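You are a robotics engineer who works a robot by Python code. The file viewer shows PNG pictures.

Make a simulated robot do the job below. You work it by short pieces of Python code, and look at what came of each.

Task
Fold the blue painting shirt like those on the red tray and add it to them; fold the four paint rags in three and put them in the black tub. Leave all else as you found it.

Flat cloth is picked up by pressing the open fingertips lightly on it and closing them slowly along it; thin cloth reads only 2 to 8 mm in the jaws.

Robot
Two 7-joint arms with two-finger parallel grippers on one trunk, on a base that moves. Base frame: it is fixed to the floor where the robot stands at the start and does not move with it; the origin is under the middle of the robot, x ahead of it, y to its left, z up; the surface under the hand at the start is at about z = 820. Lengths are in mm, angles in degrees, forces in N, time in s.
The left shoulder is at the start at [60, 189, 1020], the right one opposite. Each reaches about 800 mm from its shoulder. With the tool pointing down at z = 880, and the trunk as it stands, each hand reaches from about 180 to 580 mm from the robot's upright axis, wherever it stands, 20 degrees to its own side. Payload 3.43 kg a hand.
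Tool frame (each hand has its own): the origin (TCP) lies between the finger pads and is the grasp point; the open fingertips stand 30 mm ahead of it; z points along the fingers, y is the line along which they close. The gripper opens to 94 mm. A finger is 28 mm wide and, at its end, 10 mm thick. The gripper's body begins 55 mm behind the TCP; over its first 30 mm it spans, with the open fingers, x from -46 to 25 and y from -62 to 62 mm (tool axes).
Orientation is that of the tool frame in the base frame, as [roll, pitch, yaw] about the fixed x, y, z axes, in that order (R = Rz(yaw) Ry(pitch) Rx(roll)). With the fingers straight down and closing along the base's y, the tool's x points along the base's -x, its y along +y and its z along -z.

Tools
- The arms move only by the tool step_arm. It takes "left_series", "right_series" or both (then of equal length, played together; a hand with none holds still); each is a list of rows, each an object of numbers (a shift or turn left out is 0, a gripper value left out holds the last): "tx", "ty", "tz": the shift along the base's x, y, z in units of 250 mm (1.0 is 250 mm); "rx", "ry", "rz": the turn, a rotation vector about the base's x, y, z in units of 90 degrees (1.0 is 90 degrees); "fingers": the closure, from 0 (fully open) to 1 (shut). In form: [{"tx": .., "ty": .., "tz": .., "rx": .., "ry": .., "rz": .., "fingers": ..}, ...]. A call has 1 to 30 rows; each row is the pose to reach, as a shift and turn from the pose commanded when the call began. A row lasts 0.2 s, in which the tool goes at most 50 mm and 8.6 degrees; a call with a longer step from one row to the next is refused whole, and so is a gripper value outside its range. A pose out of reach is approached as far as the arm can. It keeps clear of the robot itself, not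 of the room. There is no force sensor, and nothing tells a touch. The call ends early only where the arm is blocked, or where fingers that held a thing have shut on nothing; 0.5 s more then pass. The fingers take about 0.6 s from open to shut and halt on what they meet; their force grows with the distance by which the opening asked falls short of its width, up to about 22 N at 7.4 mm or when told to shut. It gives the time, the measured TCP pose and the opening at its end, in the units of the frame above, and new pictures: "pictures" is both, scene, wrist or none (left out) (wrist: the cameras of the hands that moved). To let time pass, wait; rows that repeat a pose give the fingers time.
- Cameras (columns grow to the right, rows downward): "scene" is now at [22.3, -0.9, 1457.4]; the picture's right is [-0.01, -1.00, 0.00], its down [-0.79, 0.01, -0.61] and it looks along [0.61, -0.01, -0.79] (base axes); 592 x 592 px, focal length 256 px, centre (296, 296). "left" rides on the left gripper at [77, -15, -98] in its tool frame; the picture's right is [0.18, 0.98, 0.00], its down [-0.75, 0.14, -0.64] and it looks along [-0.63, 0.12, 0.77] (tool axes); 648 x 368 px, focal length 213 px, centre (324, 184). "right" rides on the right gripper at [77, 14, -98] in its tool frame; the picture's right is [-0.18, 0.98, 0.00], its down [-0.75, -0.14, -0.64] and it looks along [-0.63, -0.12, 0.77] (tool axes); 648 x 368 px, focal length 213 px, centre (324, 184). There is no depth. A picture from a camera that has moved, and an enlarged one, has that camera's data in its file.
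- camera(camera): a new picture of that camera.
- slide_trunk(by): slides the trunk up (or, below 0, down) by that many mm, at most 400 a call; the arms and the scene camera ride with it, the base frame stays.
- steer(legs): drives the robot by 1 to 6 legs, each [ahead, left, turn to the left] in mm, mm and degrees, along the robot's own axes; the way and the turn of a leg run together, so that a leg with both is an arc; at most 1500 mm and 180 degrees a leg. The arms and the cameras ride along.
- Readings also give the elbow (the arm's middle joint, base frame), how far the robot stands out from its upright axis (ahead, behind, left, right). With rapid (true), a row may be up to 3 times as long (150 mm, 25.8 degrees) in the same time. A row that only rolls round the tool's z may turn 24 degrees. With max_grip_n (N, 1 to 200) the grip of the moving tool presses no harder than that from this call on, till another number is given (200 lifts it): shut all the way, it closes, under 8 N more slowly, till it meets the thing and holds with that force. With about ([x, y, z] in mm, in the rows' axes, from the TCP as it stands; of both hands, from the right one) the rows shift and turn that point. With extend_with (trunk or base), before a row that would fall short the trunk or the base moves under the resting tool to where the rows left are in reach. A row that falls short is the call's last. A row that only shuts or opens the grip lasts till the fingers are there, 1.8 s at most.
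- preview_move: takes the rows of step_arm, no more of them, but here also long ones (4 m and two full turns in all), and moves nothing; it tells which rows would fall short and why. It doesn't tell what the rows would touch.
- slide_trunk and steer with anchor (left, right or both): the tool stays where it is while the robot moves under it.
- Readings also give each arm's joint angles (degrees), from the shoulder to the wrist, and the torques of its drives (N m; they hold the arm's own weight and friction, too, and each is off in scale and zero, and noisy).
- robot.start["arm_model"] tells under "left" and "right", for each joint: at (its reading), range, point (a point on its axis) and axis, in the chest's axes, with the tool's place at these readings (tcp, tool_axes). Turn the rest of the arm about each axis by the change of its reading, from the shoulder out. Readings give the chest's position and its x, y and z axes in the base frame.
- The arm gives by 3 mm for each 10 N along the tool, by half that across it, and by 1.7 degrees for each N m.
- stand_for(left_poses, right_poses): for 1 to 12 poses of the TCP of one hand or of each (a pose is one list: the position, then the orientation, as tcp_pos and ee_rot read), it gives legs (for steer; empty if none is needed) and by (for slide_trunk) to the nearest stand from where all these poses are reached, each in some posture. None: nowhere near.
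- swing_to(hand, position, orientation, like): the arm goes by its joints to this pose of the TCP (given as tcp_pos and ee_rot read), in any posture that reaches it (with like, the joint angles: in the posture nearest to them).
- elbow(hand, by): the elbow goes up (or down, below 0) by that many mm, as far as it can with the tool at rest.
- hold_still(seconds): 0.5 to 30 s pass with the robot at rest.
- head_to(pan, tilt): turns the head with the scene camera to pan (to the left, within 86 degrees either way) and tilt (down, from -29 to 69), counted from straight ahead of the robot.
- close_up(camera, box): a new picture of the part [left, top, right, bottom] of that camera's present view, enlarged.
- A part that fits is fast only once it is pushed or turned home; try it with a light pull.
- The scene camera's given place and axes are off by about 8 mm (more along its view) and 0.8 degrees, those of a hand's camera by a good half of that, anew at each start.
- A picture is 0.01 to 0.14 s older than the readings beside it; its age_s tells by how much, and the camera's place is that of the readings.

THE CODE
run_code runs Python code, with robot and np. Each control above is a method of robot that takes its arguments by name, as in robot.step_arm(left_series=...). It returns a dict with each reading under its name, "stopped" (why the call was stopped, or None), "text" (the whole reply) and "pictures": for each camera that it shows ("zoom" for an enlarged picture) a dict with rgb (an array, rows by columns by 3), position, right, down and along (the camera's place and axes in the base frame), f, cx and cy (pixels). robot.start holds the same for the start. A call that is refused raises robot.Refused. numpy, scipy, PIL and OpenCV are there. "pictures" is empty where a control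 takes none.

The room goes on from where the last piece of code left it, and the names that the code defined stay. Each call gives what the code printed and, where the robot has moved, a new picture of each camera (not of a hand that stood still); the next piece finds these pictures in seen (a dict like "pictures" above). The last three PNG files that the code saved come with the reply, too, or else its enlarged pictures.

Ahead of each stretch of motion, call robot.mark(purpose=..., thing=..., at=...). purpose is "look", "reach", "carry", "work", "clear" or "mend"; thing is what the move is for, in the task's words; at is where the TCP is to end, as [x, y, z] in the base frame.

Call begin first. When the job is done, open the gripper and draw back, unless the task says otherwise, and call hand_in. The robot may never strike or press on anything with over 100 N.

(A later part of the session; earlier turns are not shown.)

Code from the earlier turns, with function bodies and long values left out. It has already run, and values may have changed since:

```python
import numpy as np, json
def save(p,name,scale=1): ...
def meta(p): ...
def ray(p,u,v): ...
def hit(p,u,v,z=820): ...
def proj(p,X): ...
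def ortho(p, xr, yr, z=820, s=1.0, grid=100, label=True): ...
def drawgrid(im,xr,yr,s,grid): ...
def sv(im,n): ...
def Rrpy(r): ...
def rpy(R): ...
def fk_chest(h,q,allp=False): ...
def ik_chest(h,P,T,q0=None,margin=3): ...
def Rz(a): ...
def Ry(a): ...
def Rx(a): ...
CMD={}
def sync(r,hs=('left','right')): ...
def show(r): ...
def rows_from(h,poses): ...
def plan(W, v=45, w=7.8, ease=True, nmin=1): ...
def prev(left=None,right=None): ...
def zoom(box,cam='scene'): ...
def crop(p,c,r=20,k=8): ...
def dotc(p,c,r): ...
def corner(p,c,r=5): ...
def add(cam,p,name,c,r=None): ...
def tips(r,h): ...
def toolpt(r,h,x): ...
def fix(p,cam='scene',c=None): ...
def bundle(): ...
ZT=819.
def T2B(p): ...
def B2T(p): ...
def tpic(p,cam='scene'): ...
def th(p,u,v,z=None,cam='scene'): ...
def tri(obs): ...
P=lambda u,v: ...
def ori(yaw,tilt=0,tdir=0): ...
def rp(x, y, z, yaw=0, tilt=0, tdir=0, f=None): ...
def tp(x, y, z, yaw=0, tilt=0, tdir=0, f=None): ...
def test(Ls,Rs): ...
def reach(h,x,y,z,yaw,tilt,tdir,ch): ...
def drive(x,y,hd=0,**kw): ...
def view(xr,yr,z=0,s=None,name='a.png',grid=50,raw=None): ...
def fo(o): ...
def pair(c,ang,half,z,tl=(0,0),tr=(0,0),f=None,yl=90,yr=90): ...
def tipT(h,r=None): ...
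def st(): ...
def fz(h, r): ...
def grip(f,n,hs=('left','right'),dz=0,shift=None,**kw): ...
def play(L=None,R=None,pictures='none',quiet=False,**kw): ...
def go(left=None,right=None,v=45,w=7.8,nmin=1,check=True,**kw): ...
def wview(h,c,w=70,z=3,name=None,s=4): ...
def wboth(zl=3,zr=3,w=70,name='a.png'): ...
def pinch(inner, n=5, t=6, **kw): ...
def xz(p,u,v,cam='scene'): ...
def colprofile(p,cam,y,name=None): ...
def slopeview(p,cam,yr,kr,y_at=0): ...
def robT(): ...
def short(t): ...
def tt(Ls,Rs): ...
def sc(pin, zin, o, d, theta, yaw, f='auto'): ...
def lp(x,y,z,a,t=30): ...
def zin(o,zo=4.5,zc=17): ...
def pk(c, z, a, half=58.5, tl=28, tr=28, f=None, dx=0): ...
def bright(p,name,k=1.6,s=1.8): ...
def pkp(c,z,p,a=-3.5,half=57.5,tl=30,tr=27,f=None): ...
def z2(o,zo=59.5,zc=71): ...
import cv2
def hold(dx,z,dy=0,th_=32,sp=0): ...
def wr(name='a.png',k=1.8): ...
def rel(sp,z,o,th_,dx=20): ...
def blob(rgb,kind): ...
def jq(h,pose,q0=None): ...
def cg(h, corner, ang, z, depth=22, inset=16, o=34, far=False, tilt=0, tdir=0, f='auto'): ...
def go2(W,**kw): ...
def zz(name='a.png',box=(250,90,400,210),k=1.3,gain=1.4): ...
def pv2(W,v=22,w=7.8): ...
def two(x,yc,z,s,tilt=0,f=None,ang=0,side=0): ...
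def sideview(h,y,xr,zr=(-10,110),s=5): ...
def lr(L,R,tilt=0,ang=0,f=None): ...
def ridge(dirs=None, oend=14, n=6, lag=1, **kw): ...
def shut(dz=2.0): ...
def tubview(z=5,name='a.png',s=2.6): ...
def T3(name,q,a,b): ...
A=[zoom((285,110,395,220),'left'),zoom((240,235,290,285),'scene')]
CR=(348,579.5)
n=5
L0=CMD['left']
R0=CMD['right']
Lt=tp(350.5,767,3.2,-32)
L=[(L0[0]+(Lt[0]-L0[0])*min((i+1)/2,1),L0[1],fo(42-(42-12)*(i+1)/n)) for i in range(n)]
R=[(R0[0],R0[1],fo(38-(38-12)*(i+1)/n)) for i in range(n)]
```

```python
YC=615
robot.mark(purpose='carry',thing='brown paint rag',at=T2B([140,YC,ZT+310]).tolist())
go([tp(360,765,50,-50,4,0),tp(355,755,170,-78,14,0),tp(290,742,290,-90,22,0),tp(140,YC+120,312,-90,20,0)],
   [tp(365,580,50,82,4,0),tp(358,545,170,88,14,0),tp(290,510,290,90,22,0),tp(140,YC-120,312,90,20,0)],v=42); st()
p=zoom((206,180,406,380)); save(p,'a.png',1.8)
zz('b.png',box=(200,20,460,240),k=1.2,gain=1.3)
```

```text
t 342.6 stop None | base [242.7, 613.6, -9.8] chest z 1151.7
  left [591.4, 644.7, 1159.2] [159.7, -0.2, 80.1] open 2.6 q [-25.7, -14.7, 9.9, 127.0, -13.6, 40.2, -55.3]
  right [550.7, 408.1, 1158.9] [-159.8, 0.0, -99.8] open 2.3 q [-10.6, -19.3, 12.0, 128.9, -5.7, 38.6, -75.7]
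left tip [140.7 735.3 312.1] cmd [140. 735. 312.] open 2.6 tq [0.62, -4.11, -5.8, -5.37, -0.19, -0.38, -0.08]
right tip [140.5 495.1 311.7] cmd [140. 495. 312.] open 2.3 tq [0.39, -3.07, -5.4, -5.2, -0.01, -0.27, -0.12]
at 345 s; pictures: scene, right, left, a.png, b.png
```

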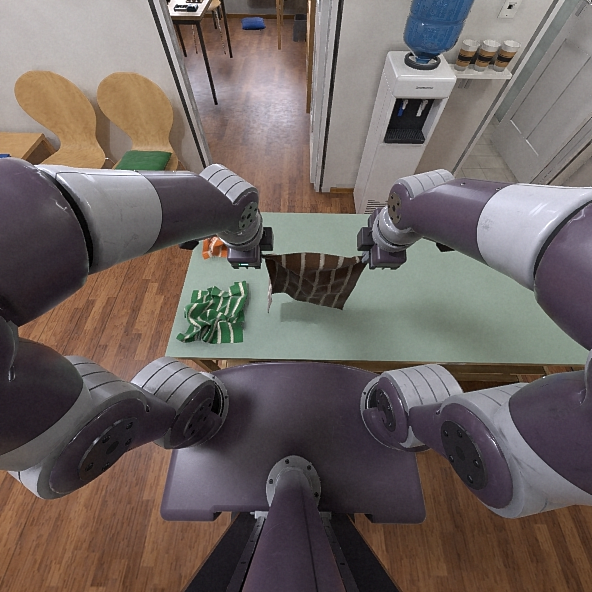

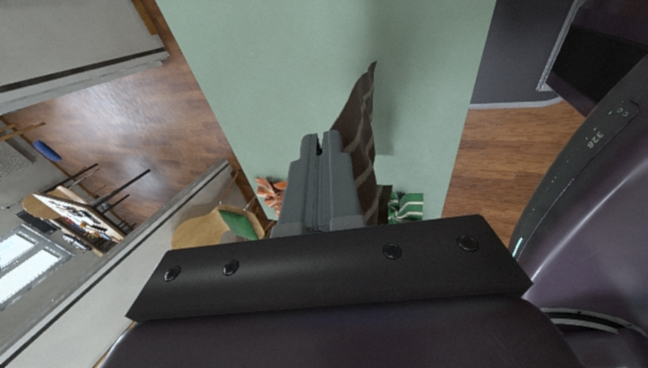

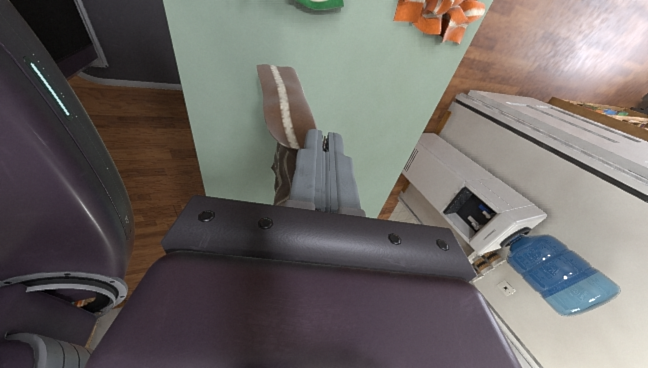

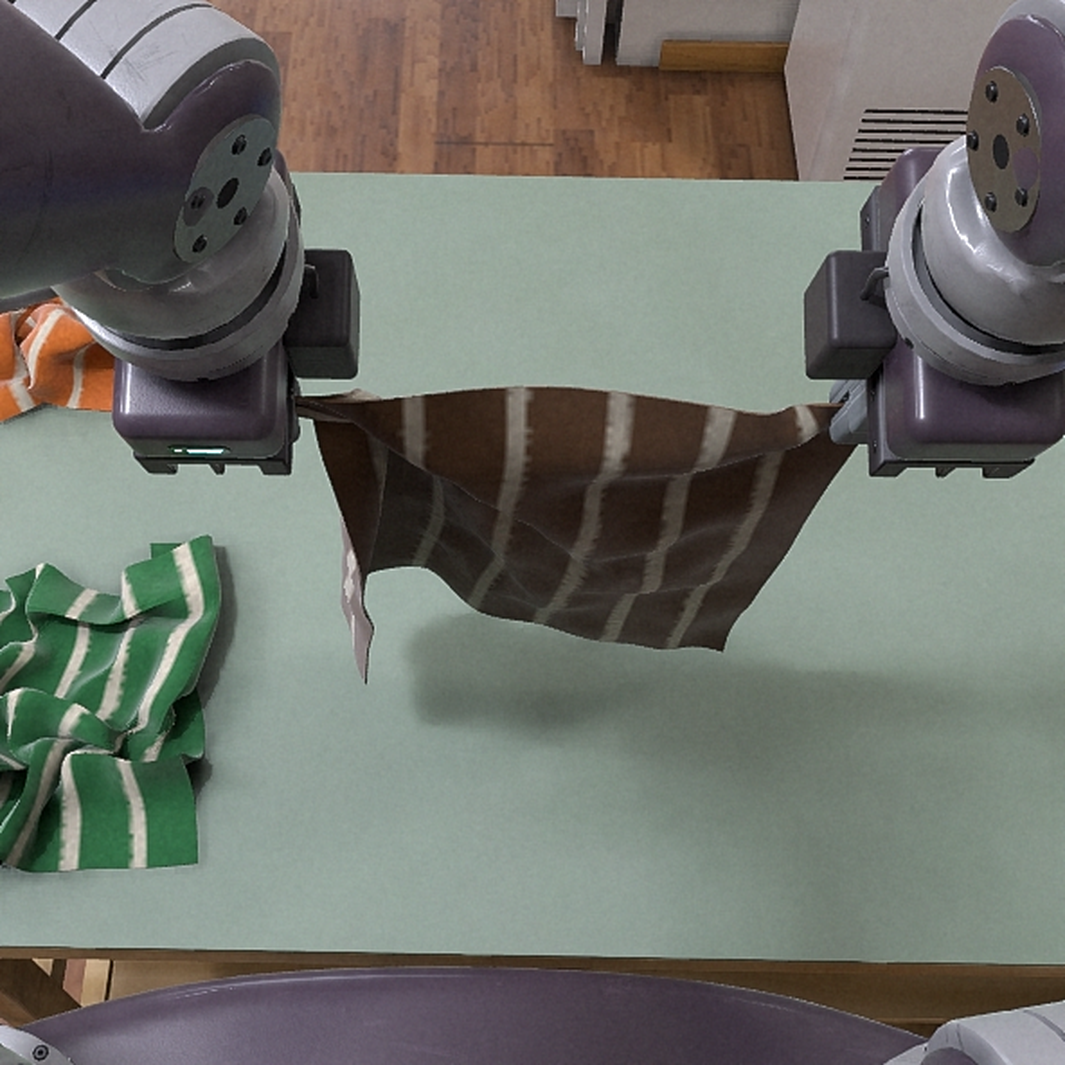

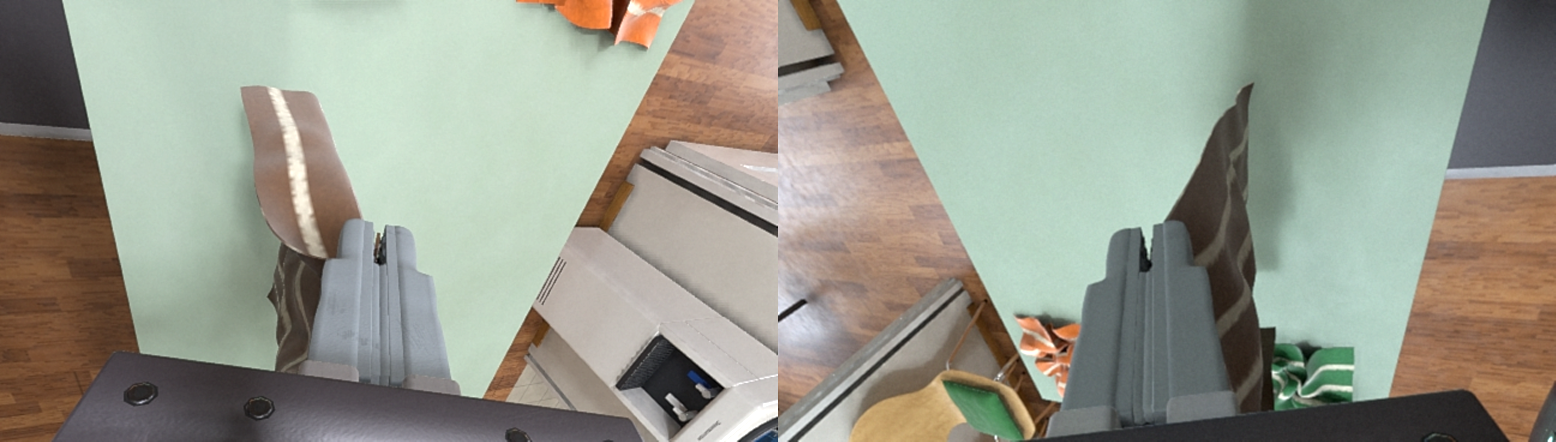

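```python
go([tp(142,YC+130,312,-118,20,0)],[tp(142,YC-128,312,90,20,0)],v=10,w=7); st()
p=zoom((206,180,406,380)); save(p,'a.png',1.8)
zz('b.png',box=(200,20,460,240),k=1.2,gain=1.3)
```

```text
t 348.9 stop None | base [242.7, 613.6, -9.8] chest z 1155.0
  left [594.9, 653.2, 1158.9] [162.1, -9.0, 53.8] open 2.6 q [-23.0, -14.4, 9.5, 127.8, -12.0, 39.1, -86.5]
  right [551.2, 400.8, 1159.0] [-159.9, 0.5, -99.6] open 1.7 q [-8.2, -18.9, 12.2, 129.0, -3.7, 37.7, -79.5]
left tip [142.6 744.  311.7] cmd [142. 745. 312.] open 2.6 tq [1.44, -4.41, -5.38, -4.28, -0.9, 0.32, -0.16]
right tip [142.1 488.3 311.8] cmd [142. 487. 312.] open 1.7 tq [2.0, -3.19, -5.03, -4.79, -0.87, -0.27, 0.0]
at 349 s; pictures: scene, right, left, a.png, b.png
```

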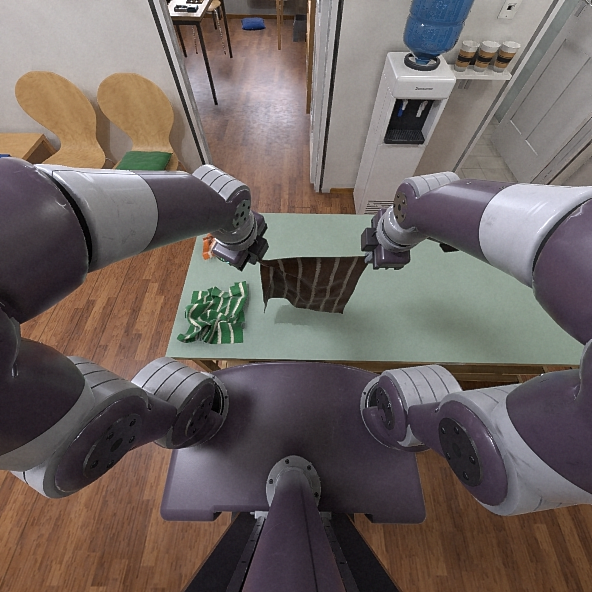

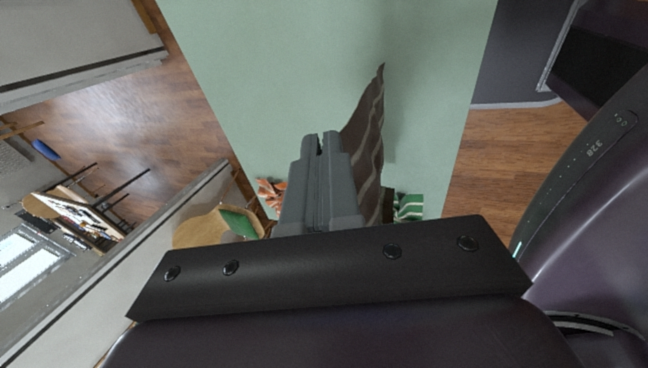

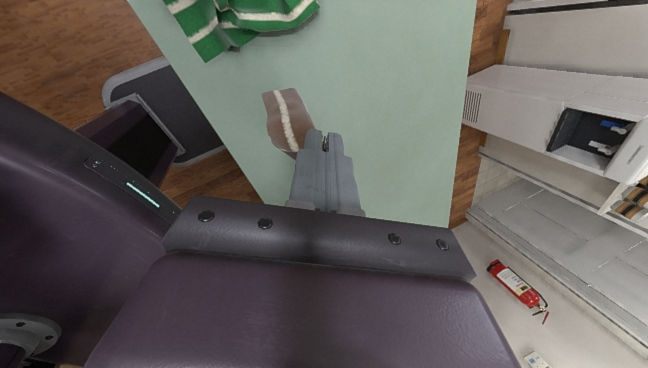

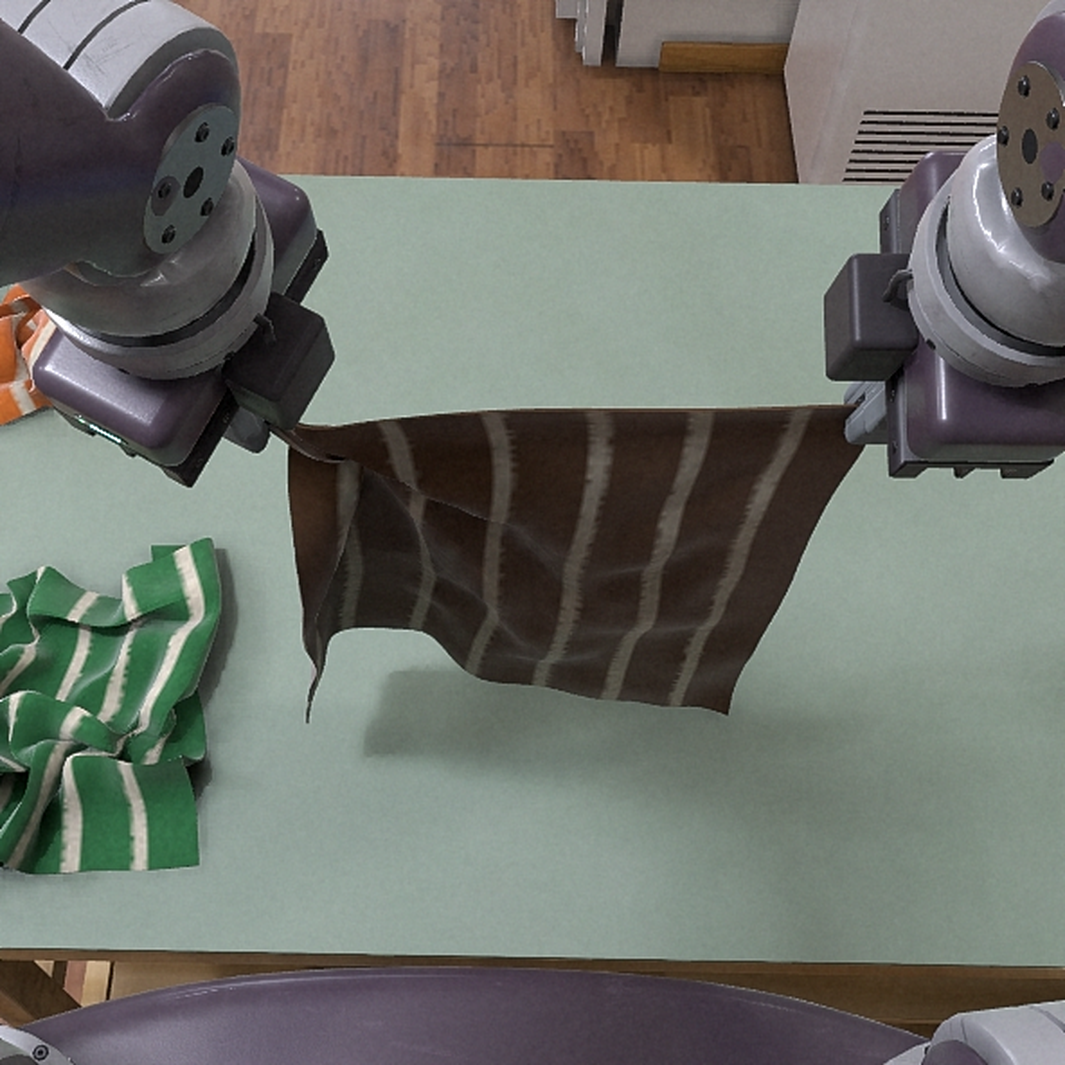

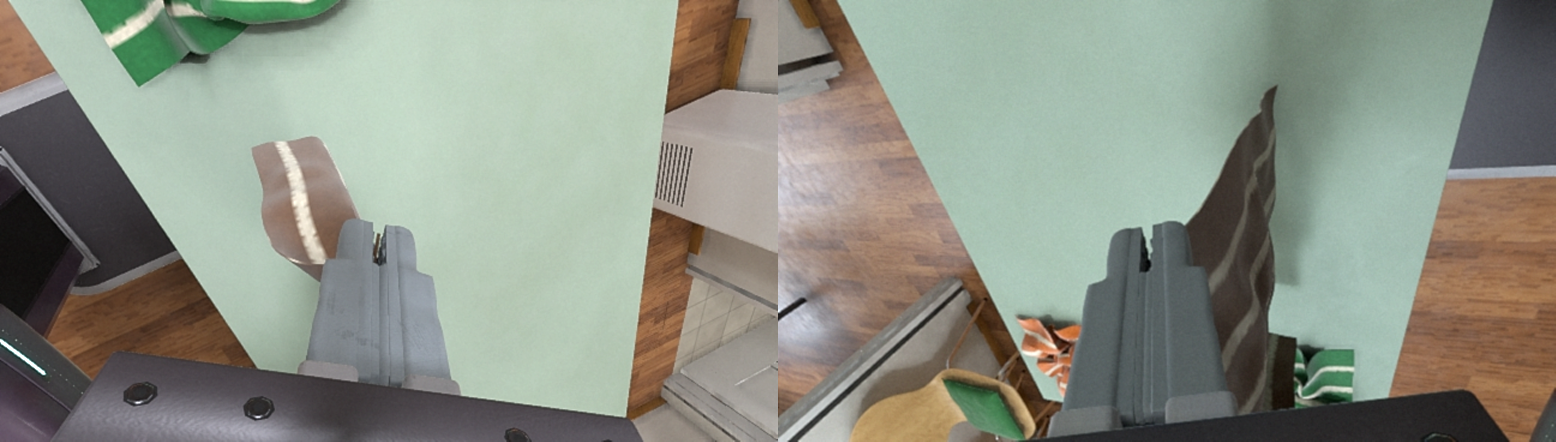

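```python
go([tp(140,YC+118,312,-70,20,0),tp(130,YC+108,312,-20,20,0)],[tp(142,YC-126,312,90,20,0),tp(145,YC-126,312,90,20,0)],v=20,w=8.2); st()
p=zoom((206,180,406,380)); save(p,'a.png',1.8)
zz('b.png',box=(200,20,460,240),k=1.2,gain=1.3)
```

```text
t 352.2 stop None | base [242.7, 613.6, -9.8] chest z 1158.0
  left [578.9, 634.8, 1159.2] [173.0, 18.8, 149.4] open 2.6 q [-29.3, -13.6, 8.0, 129.4, -15.4, 39.6, 20.2]
  right [554.1, 401.4, 1158.5] [-159.9, 0.1, -99.7] open 1.7 q [-8.7, -15.2, 7.3, 131.8, -4.7, 36.2, -78.2]
left tip [129.9 723.3 312. ] cmd [130. 723. 312.] open 2.6 tq [0.36, -4.51, -5.6, -4.92, -0.1, -0.34, -0.08]
right tip [144.9 489.1 311.3] cmd [145. 489. 312.] open 1.7 tq [0.32, -3.65, -5.01, -5.08, -0.04, -0.36, -0.07]
at 353 s; pictures: scene, right, left, a.png, b.png
```

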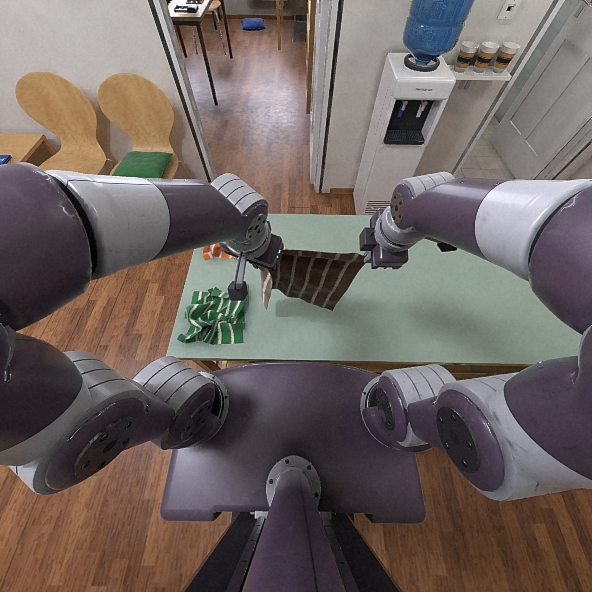

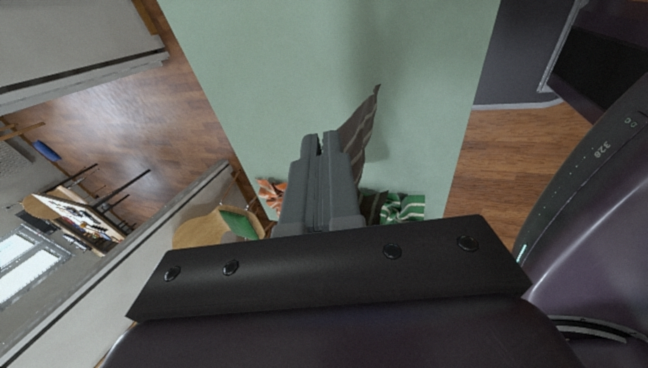

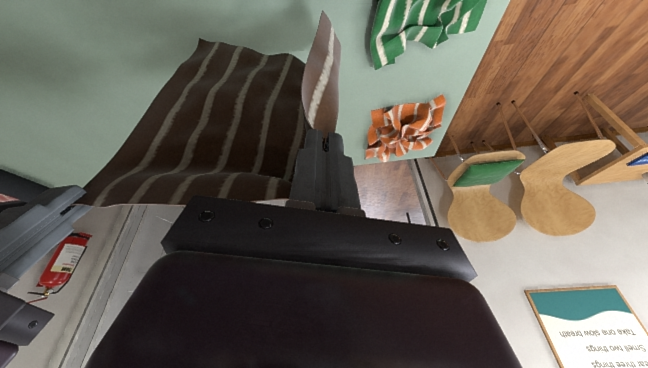

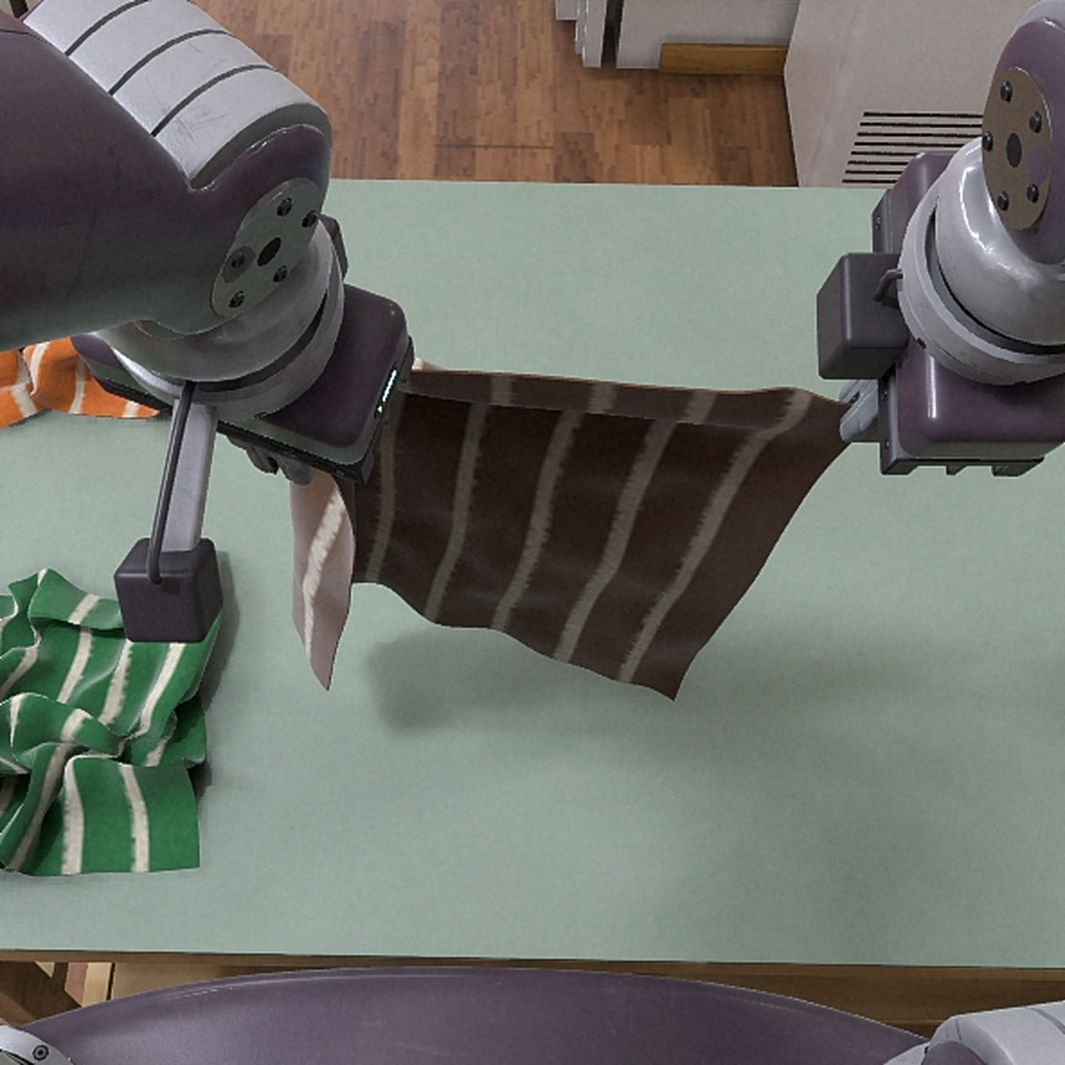

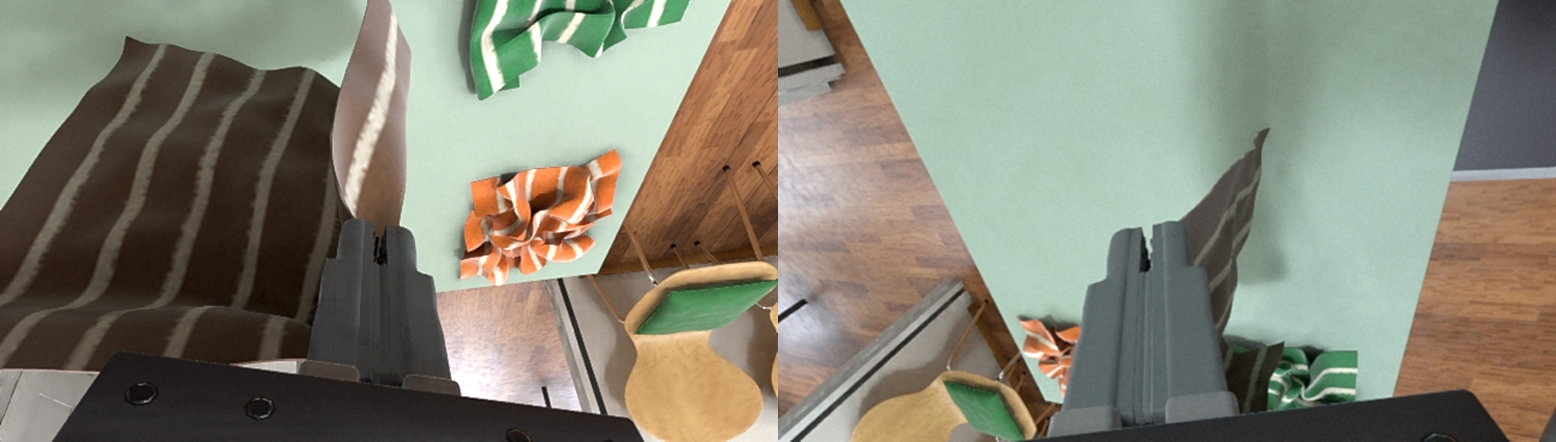

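```python
robot.mark(purpose='work',thing='brown paint rag',at=T2B([350,YC-75,ZT+90]).tolist())
def bw(x,yc,z,tilt,yl=-120,s=250,dl=0): return (tp(x+dl,yc+s/2,z,yl,tilt,0),tp(x,yc-s/2,z,90,tilt,0))
go2([bw(140,YC+4,308,20,-75,244),bw(140,YC+10,300,20,-120)],v=20,w=8.2,quiet=True)
go2([bw(148,YC-15,278,20),bw(180,YC-70,250,18),bw(250,YC-80,185,14),bw(345,YC-80,92,10)],v=26); st()
Z=view((80,440),(YC-300,YC+150),3,name='a.png',raw='b.png')
wr('c.png')
```

```text
t 360.4 stop None | base [242.7, 613.6, -9.8] chest z 1158.0
  left [786.0, 534.5, 939.8] [171.2, -5.0, 50.7] open 2.6 q [-21.0, 48.8, 9.1, 79.2, -6.5, 33.5, -93.5]
  right [743.2, 289.1, 939.5] [-169.7, -0.1, -99.5] open 1.7 q [5.7, 42.4, 13.6, 86.1, 2.2, 27.5, -97.9]
left tip [346.  659.4  91.3] cmd [345. 660.  92.] open 2.6 tq [1.09, -16.69, -9.17, -3.75, -0.28, -0.13, -0.08]
right tip [345.3 410.3  91. ] cmd [345. 410.  92.] open 1.7 tq [0.81, -15.3, -8.58, -3.68, -0.08, -0.29, -0.07]
at 361 s; pictures: scene, right, left, a.png, b.png, c.png
```

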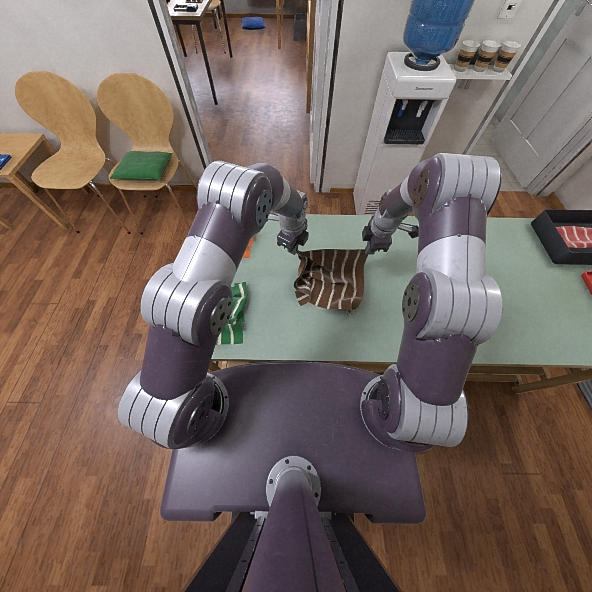

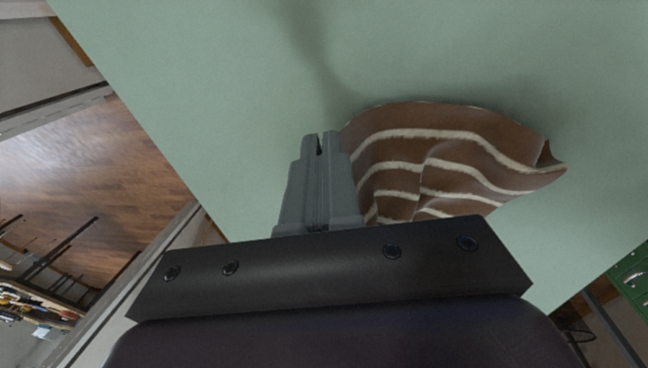

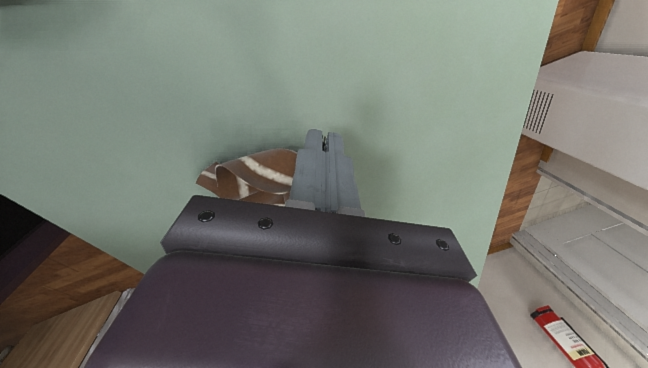

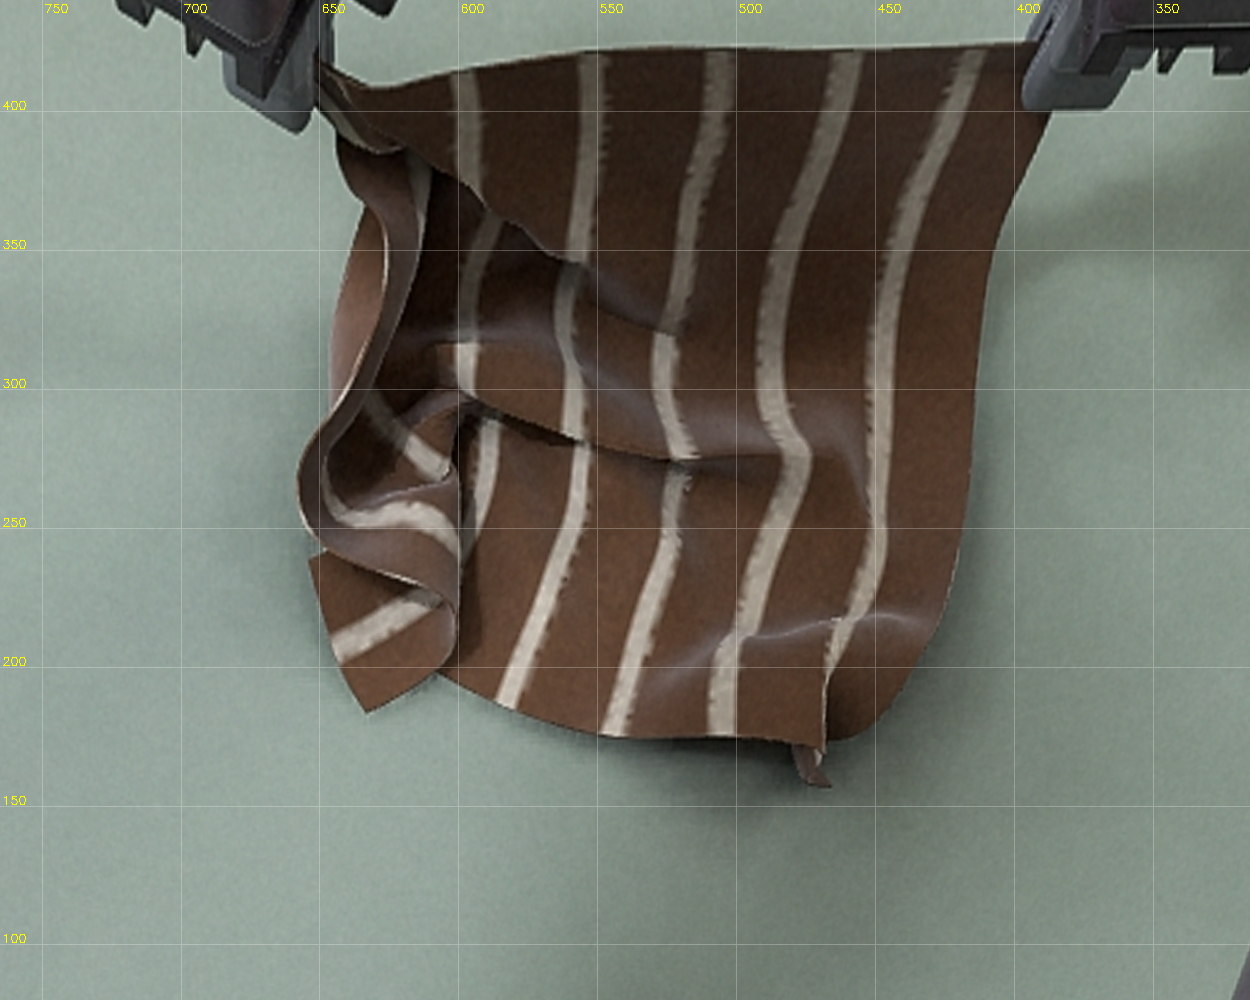

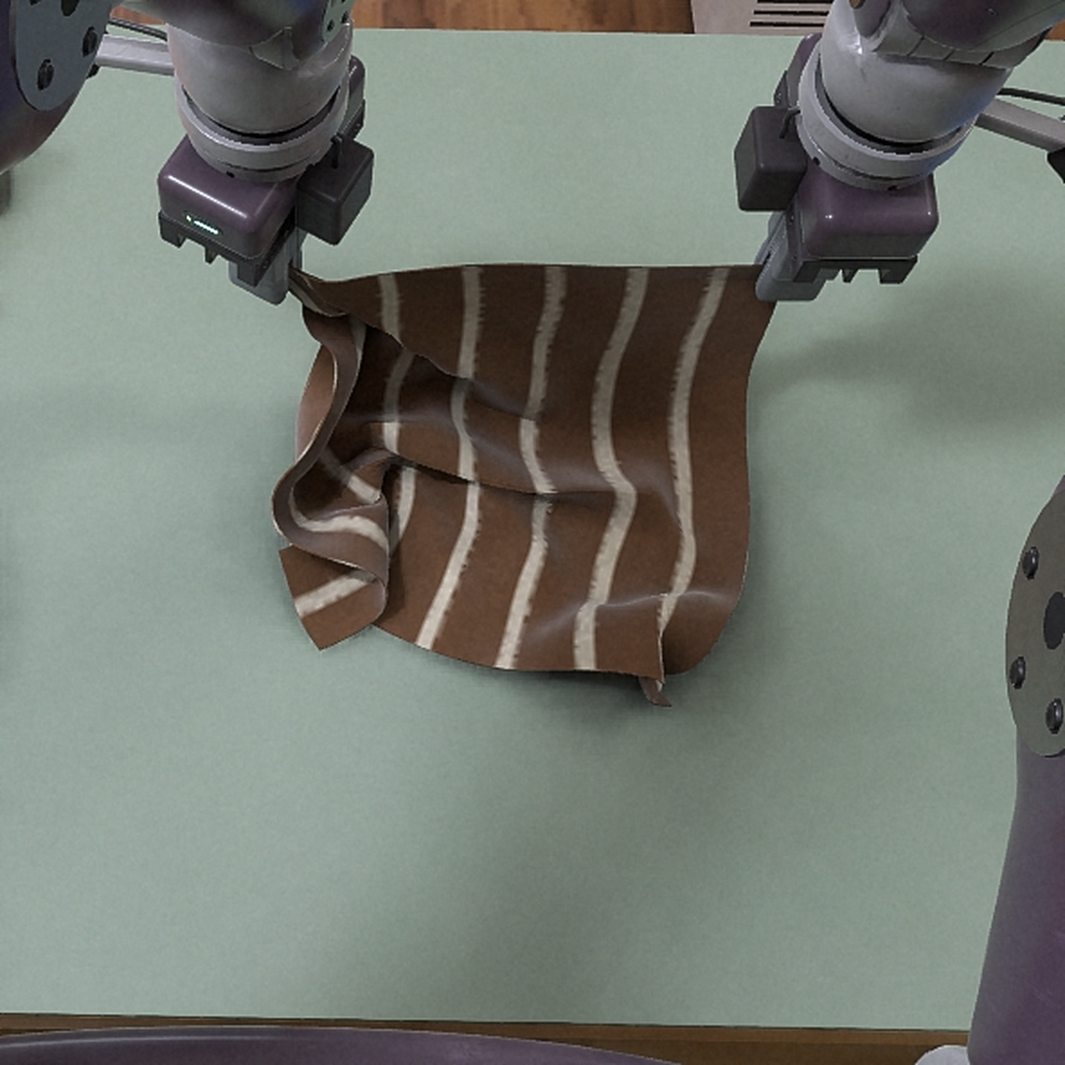

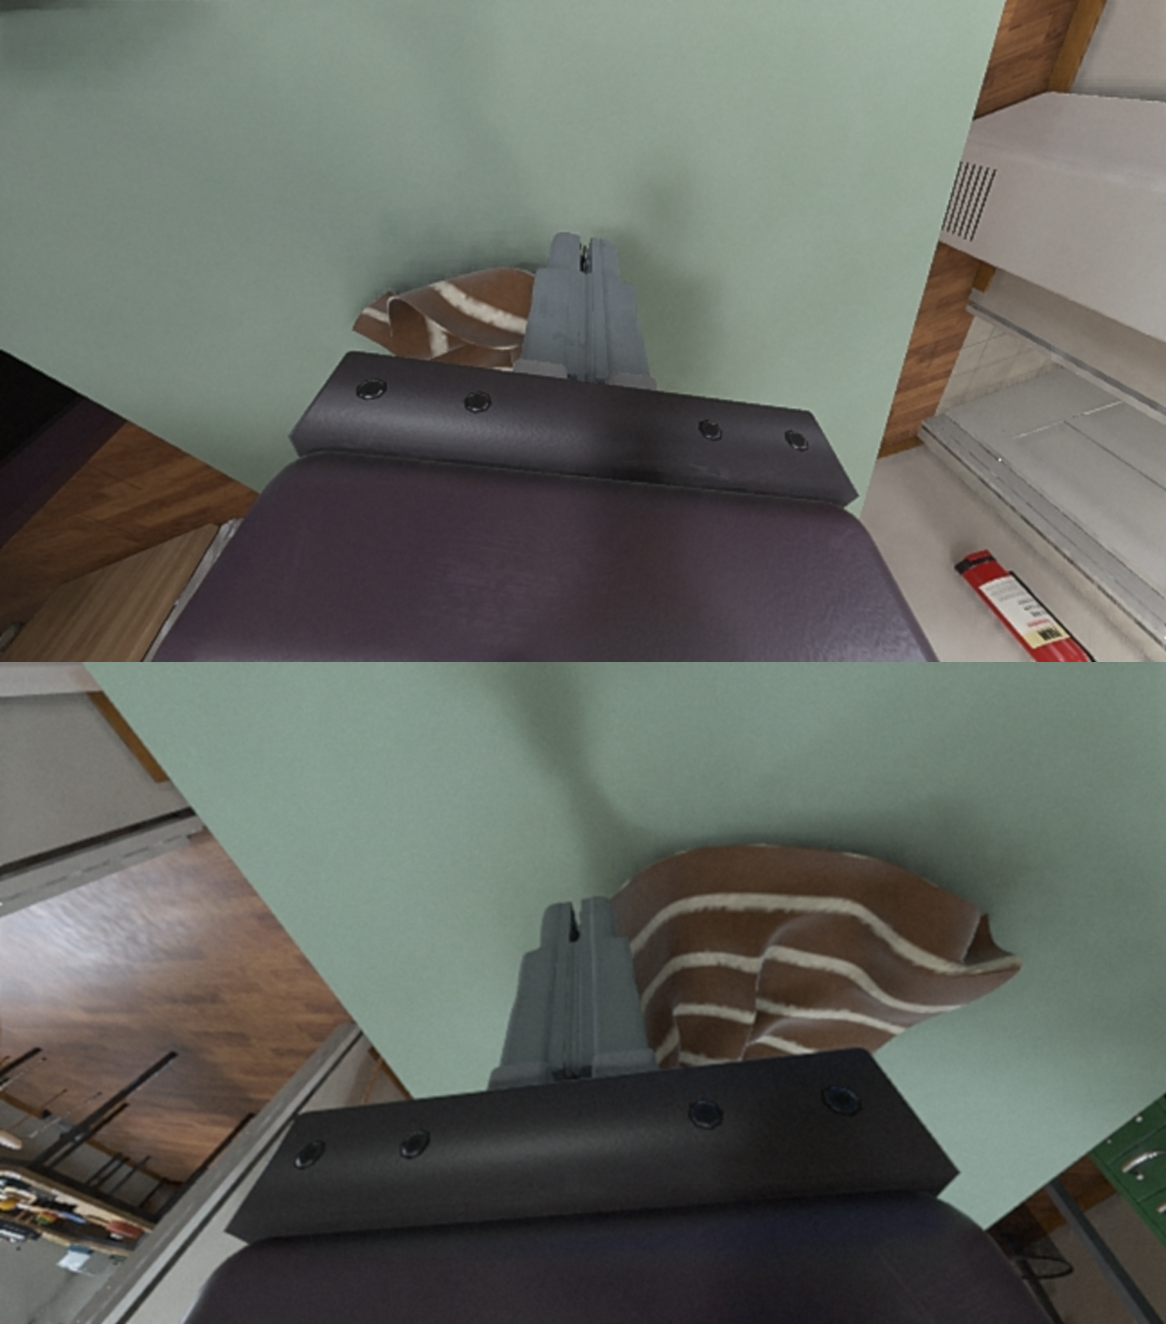

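```python
ZA=zoom((285,272,325,312)); ZB=zoom((330,282,370,322))
sv(np.hstack([np.clip(cv2.resize(a['rgb'],(620,620),interpolation=cv2.INTER_CUBIC)*1.5,0,255).astype(np.uint8) for a in (ZA,ZB)]),'a.png')
WA=zoom((185,140,285,215),'left'); WB=zoom((490,115,580,205),'right')
sv(np.hstack([np.clip(cv2.resize(a['rgb'],None,fx=620/a['rgb'].shape[0],fy=620/a['rgb'].shape[0],interpolation=cv2.INTER_CUBIC)*1.5,0,255).astype(np.uint8) for a in (WA,WB)]),'b.png'); print(WA['rgb'].shape,WB['rgb'].shape)
```

```text
(368, 648, 3) (368, 648, 3)
at 361 s; pictures: a.png
```

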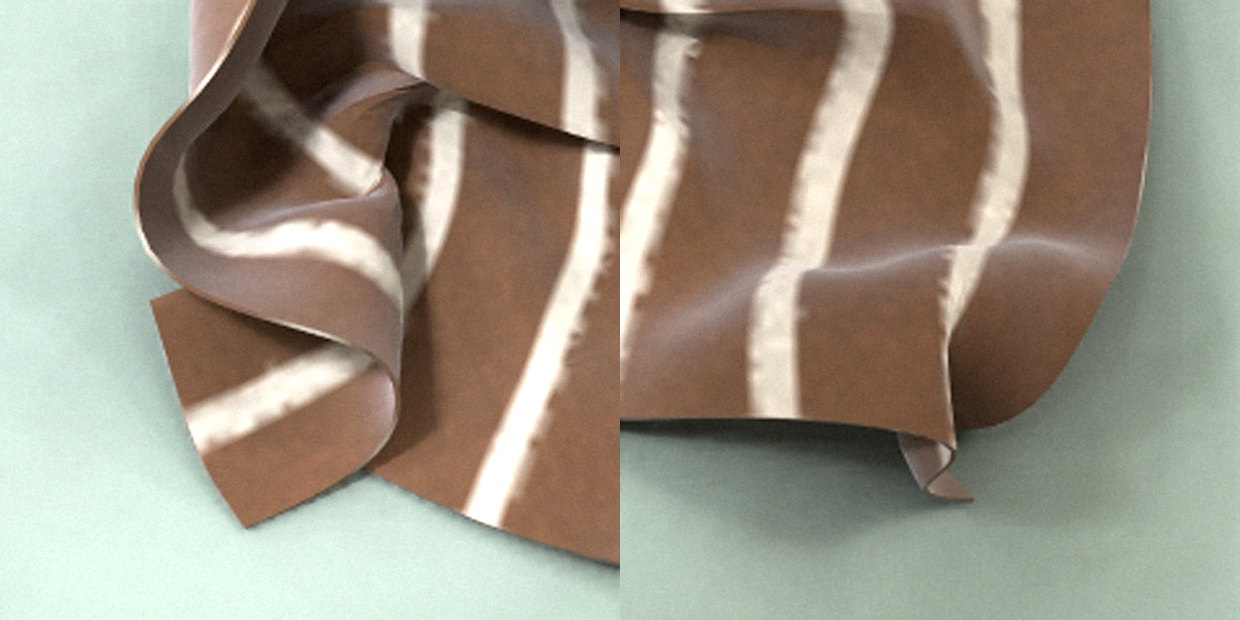

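```python
robot.mark(purpose='mend',thing='brown paint rag',at=T2B([220,560,ZT+312]).tolist())
YC=560
go2([bw(290,YC-20,190,16,-105),bw(225,YC,314,22,-90,254)],v=42,quiet=True); st()
def look3():
    p=zoom((270,200,430,360)); 
    a=zoom((280,100,370,190),'left'); b=zoom((280,100,370,190),'right')
    A=np.clip(cv2.resize(p['rgb'],(900,900),interpolation=cv2.INTER_CUBIC)*1.4,0,255).astype(np.uint8)
    B=np.vstack([np.clip(cv2.resize(q['rgb'][:,140:508],(450,450),interpolation=cv2.INTER_CUBIC)*1.4,0,255).astype(np.uint8) for q in (a,b)])
    sv(np.hstack([A,B]),'a.png')
look3()
```

```text
left tip [225.  687.3 313.6] cmd [225. 687. 314.] open 2.6 tq [1.14, -8.02, -7.71, -5.32, -0.17, -0.21, -0.09]
right tip [225.7 433.5 313.5] cmd [225. 433. 314.] open 1.7 tq [0.4, -6.7, -6.41, -4.99, -0.06, -0.47, -0.07]
at 365 s; pictures: scene, right, left, a.png
```

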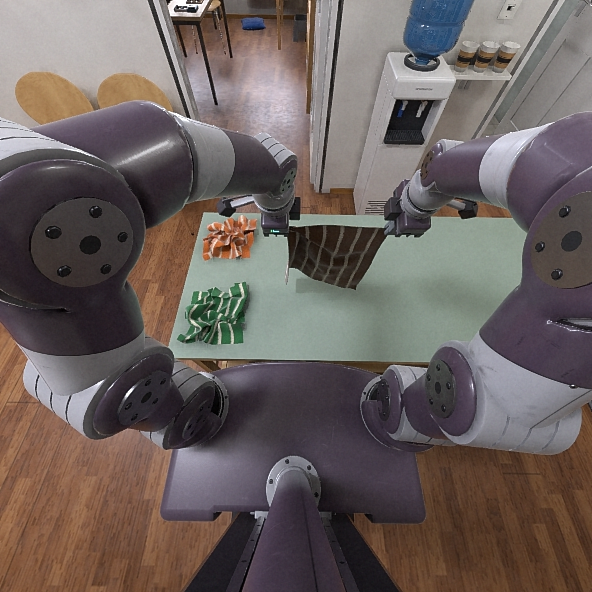

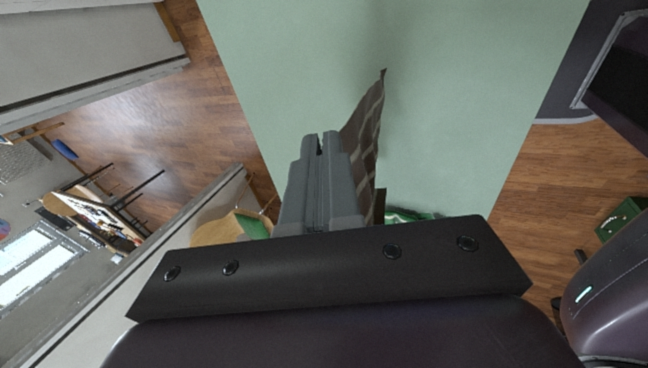

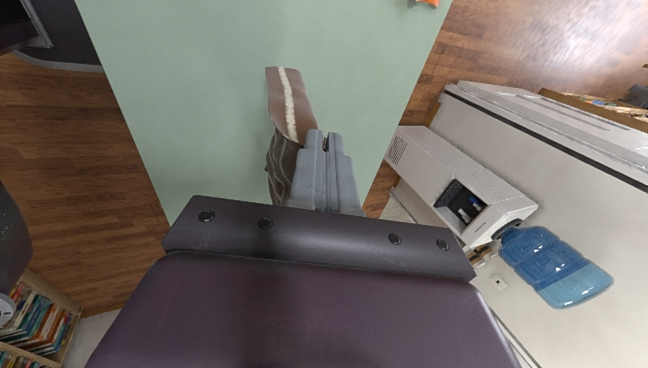

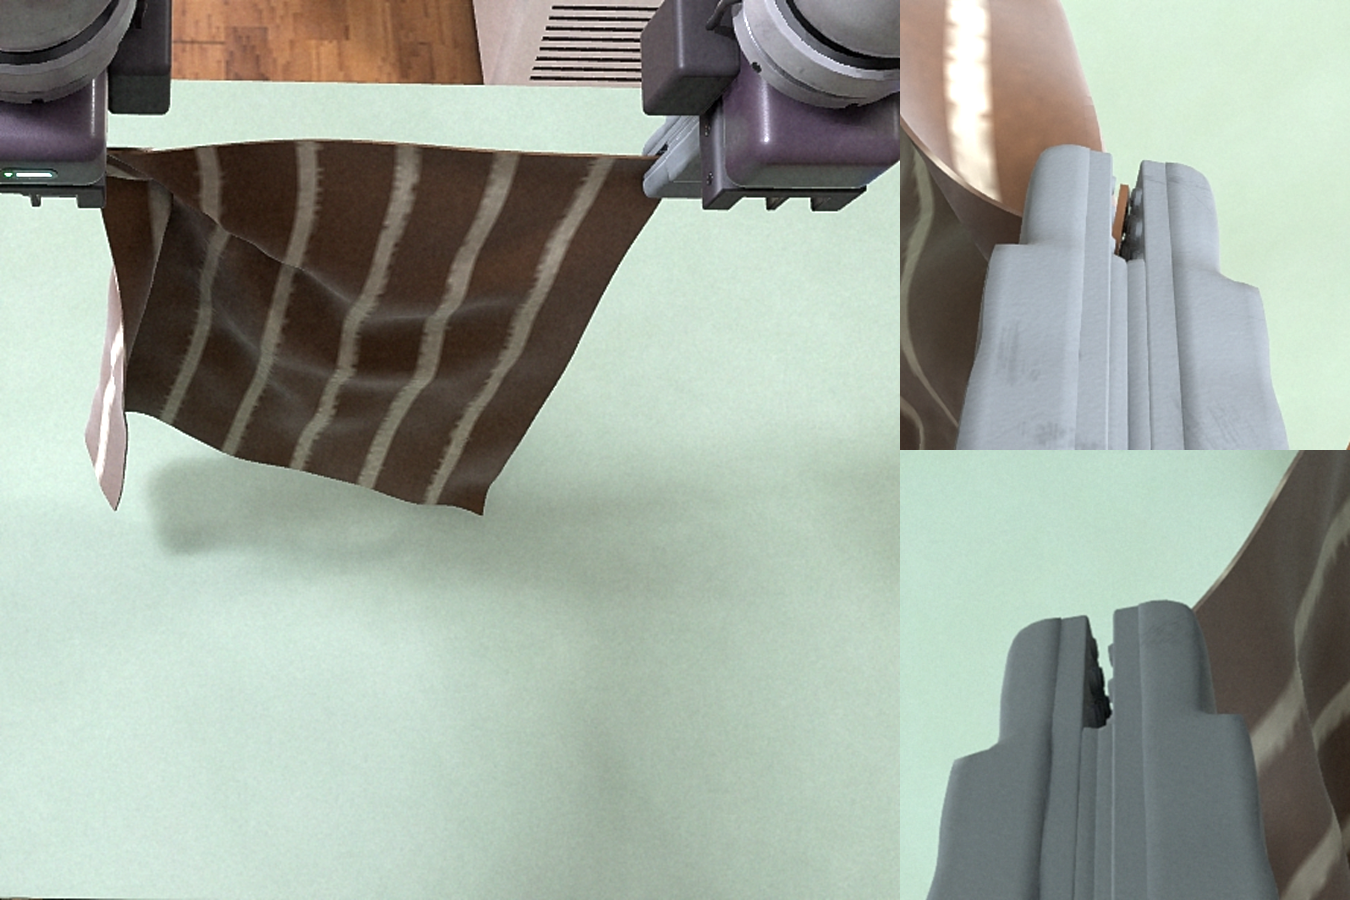

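```python
P,R,f=CMD['left']
play([(P,R,1.0)],None,max_grip_n=2,quiet=True); st()
go([tp(225,687+16,314,-90,22,0)],v=5,quiet=True); st(); look3()
```

```text
left tip [225.3 688.4 313.9] cmd [225. 687. 314.] open 3.0 tq [0.36, -8.37, -7.46, -5.21, -0.21, -0.35, -0.06]
right tip [225.6 433.3 313.5] cmd [225. 433. 314.] open 1.7 tq [0.44, -6.79, -6.25, -5.16, 0.0, -0.46, -0.05]
left tip [225.3 704.3 314.8] cmd [225. 703. 314.] open 3.3 tq [0.15, -8.02, -7.35, -5.19, -0.21, -0.35, -0.04]
right tip [225.6 433.3 313.5] cmd [225. 433. 314.] open 1.7 tq [0.16, -6.83, -6.59, -4.99, 0.03, -0.45, -0.05]
at 372 s; pictures: scene, left, a.png
```

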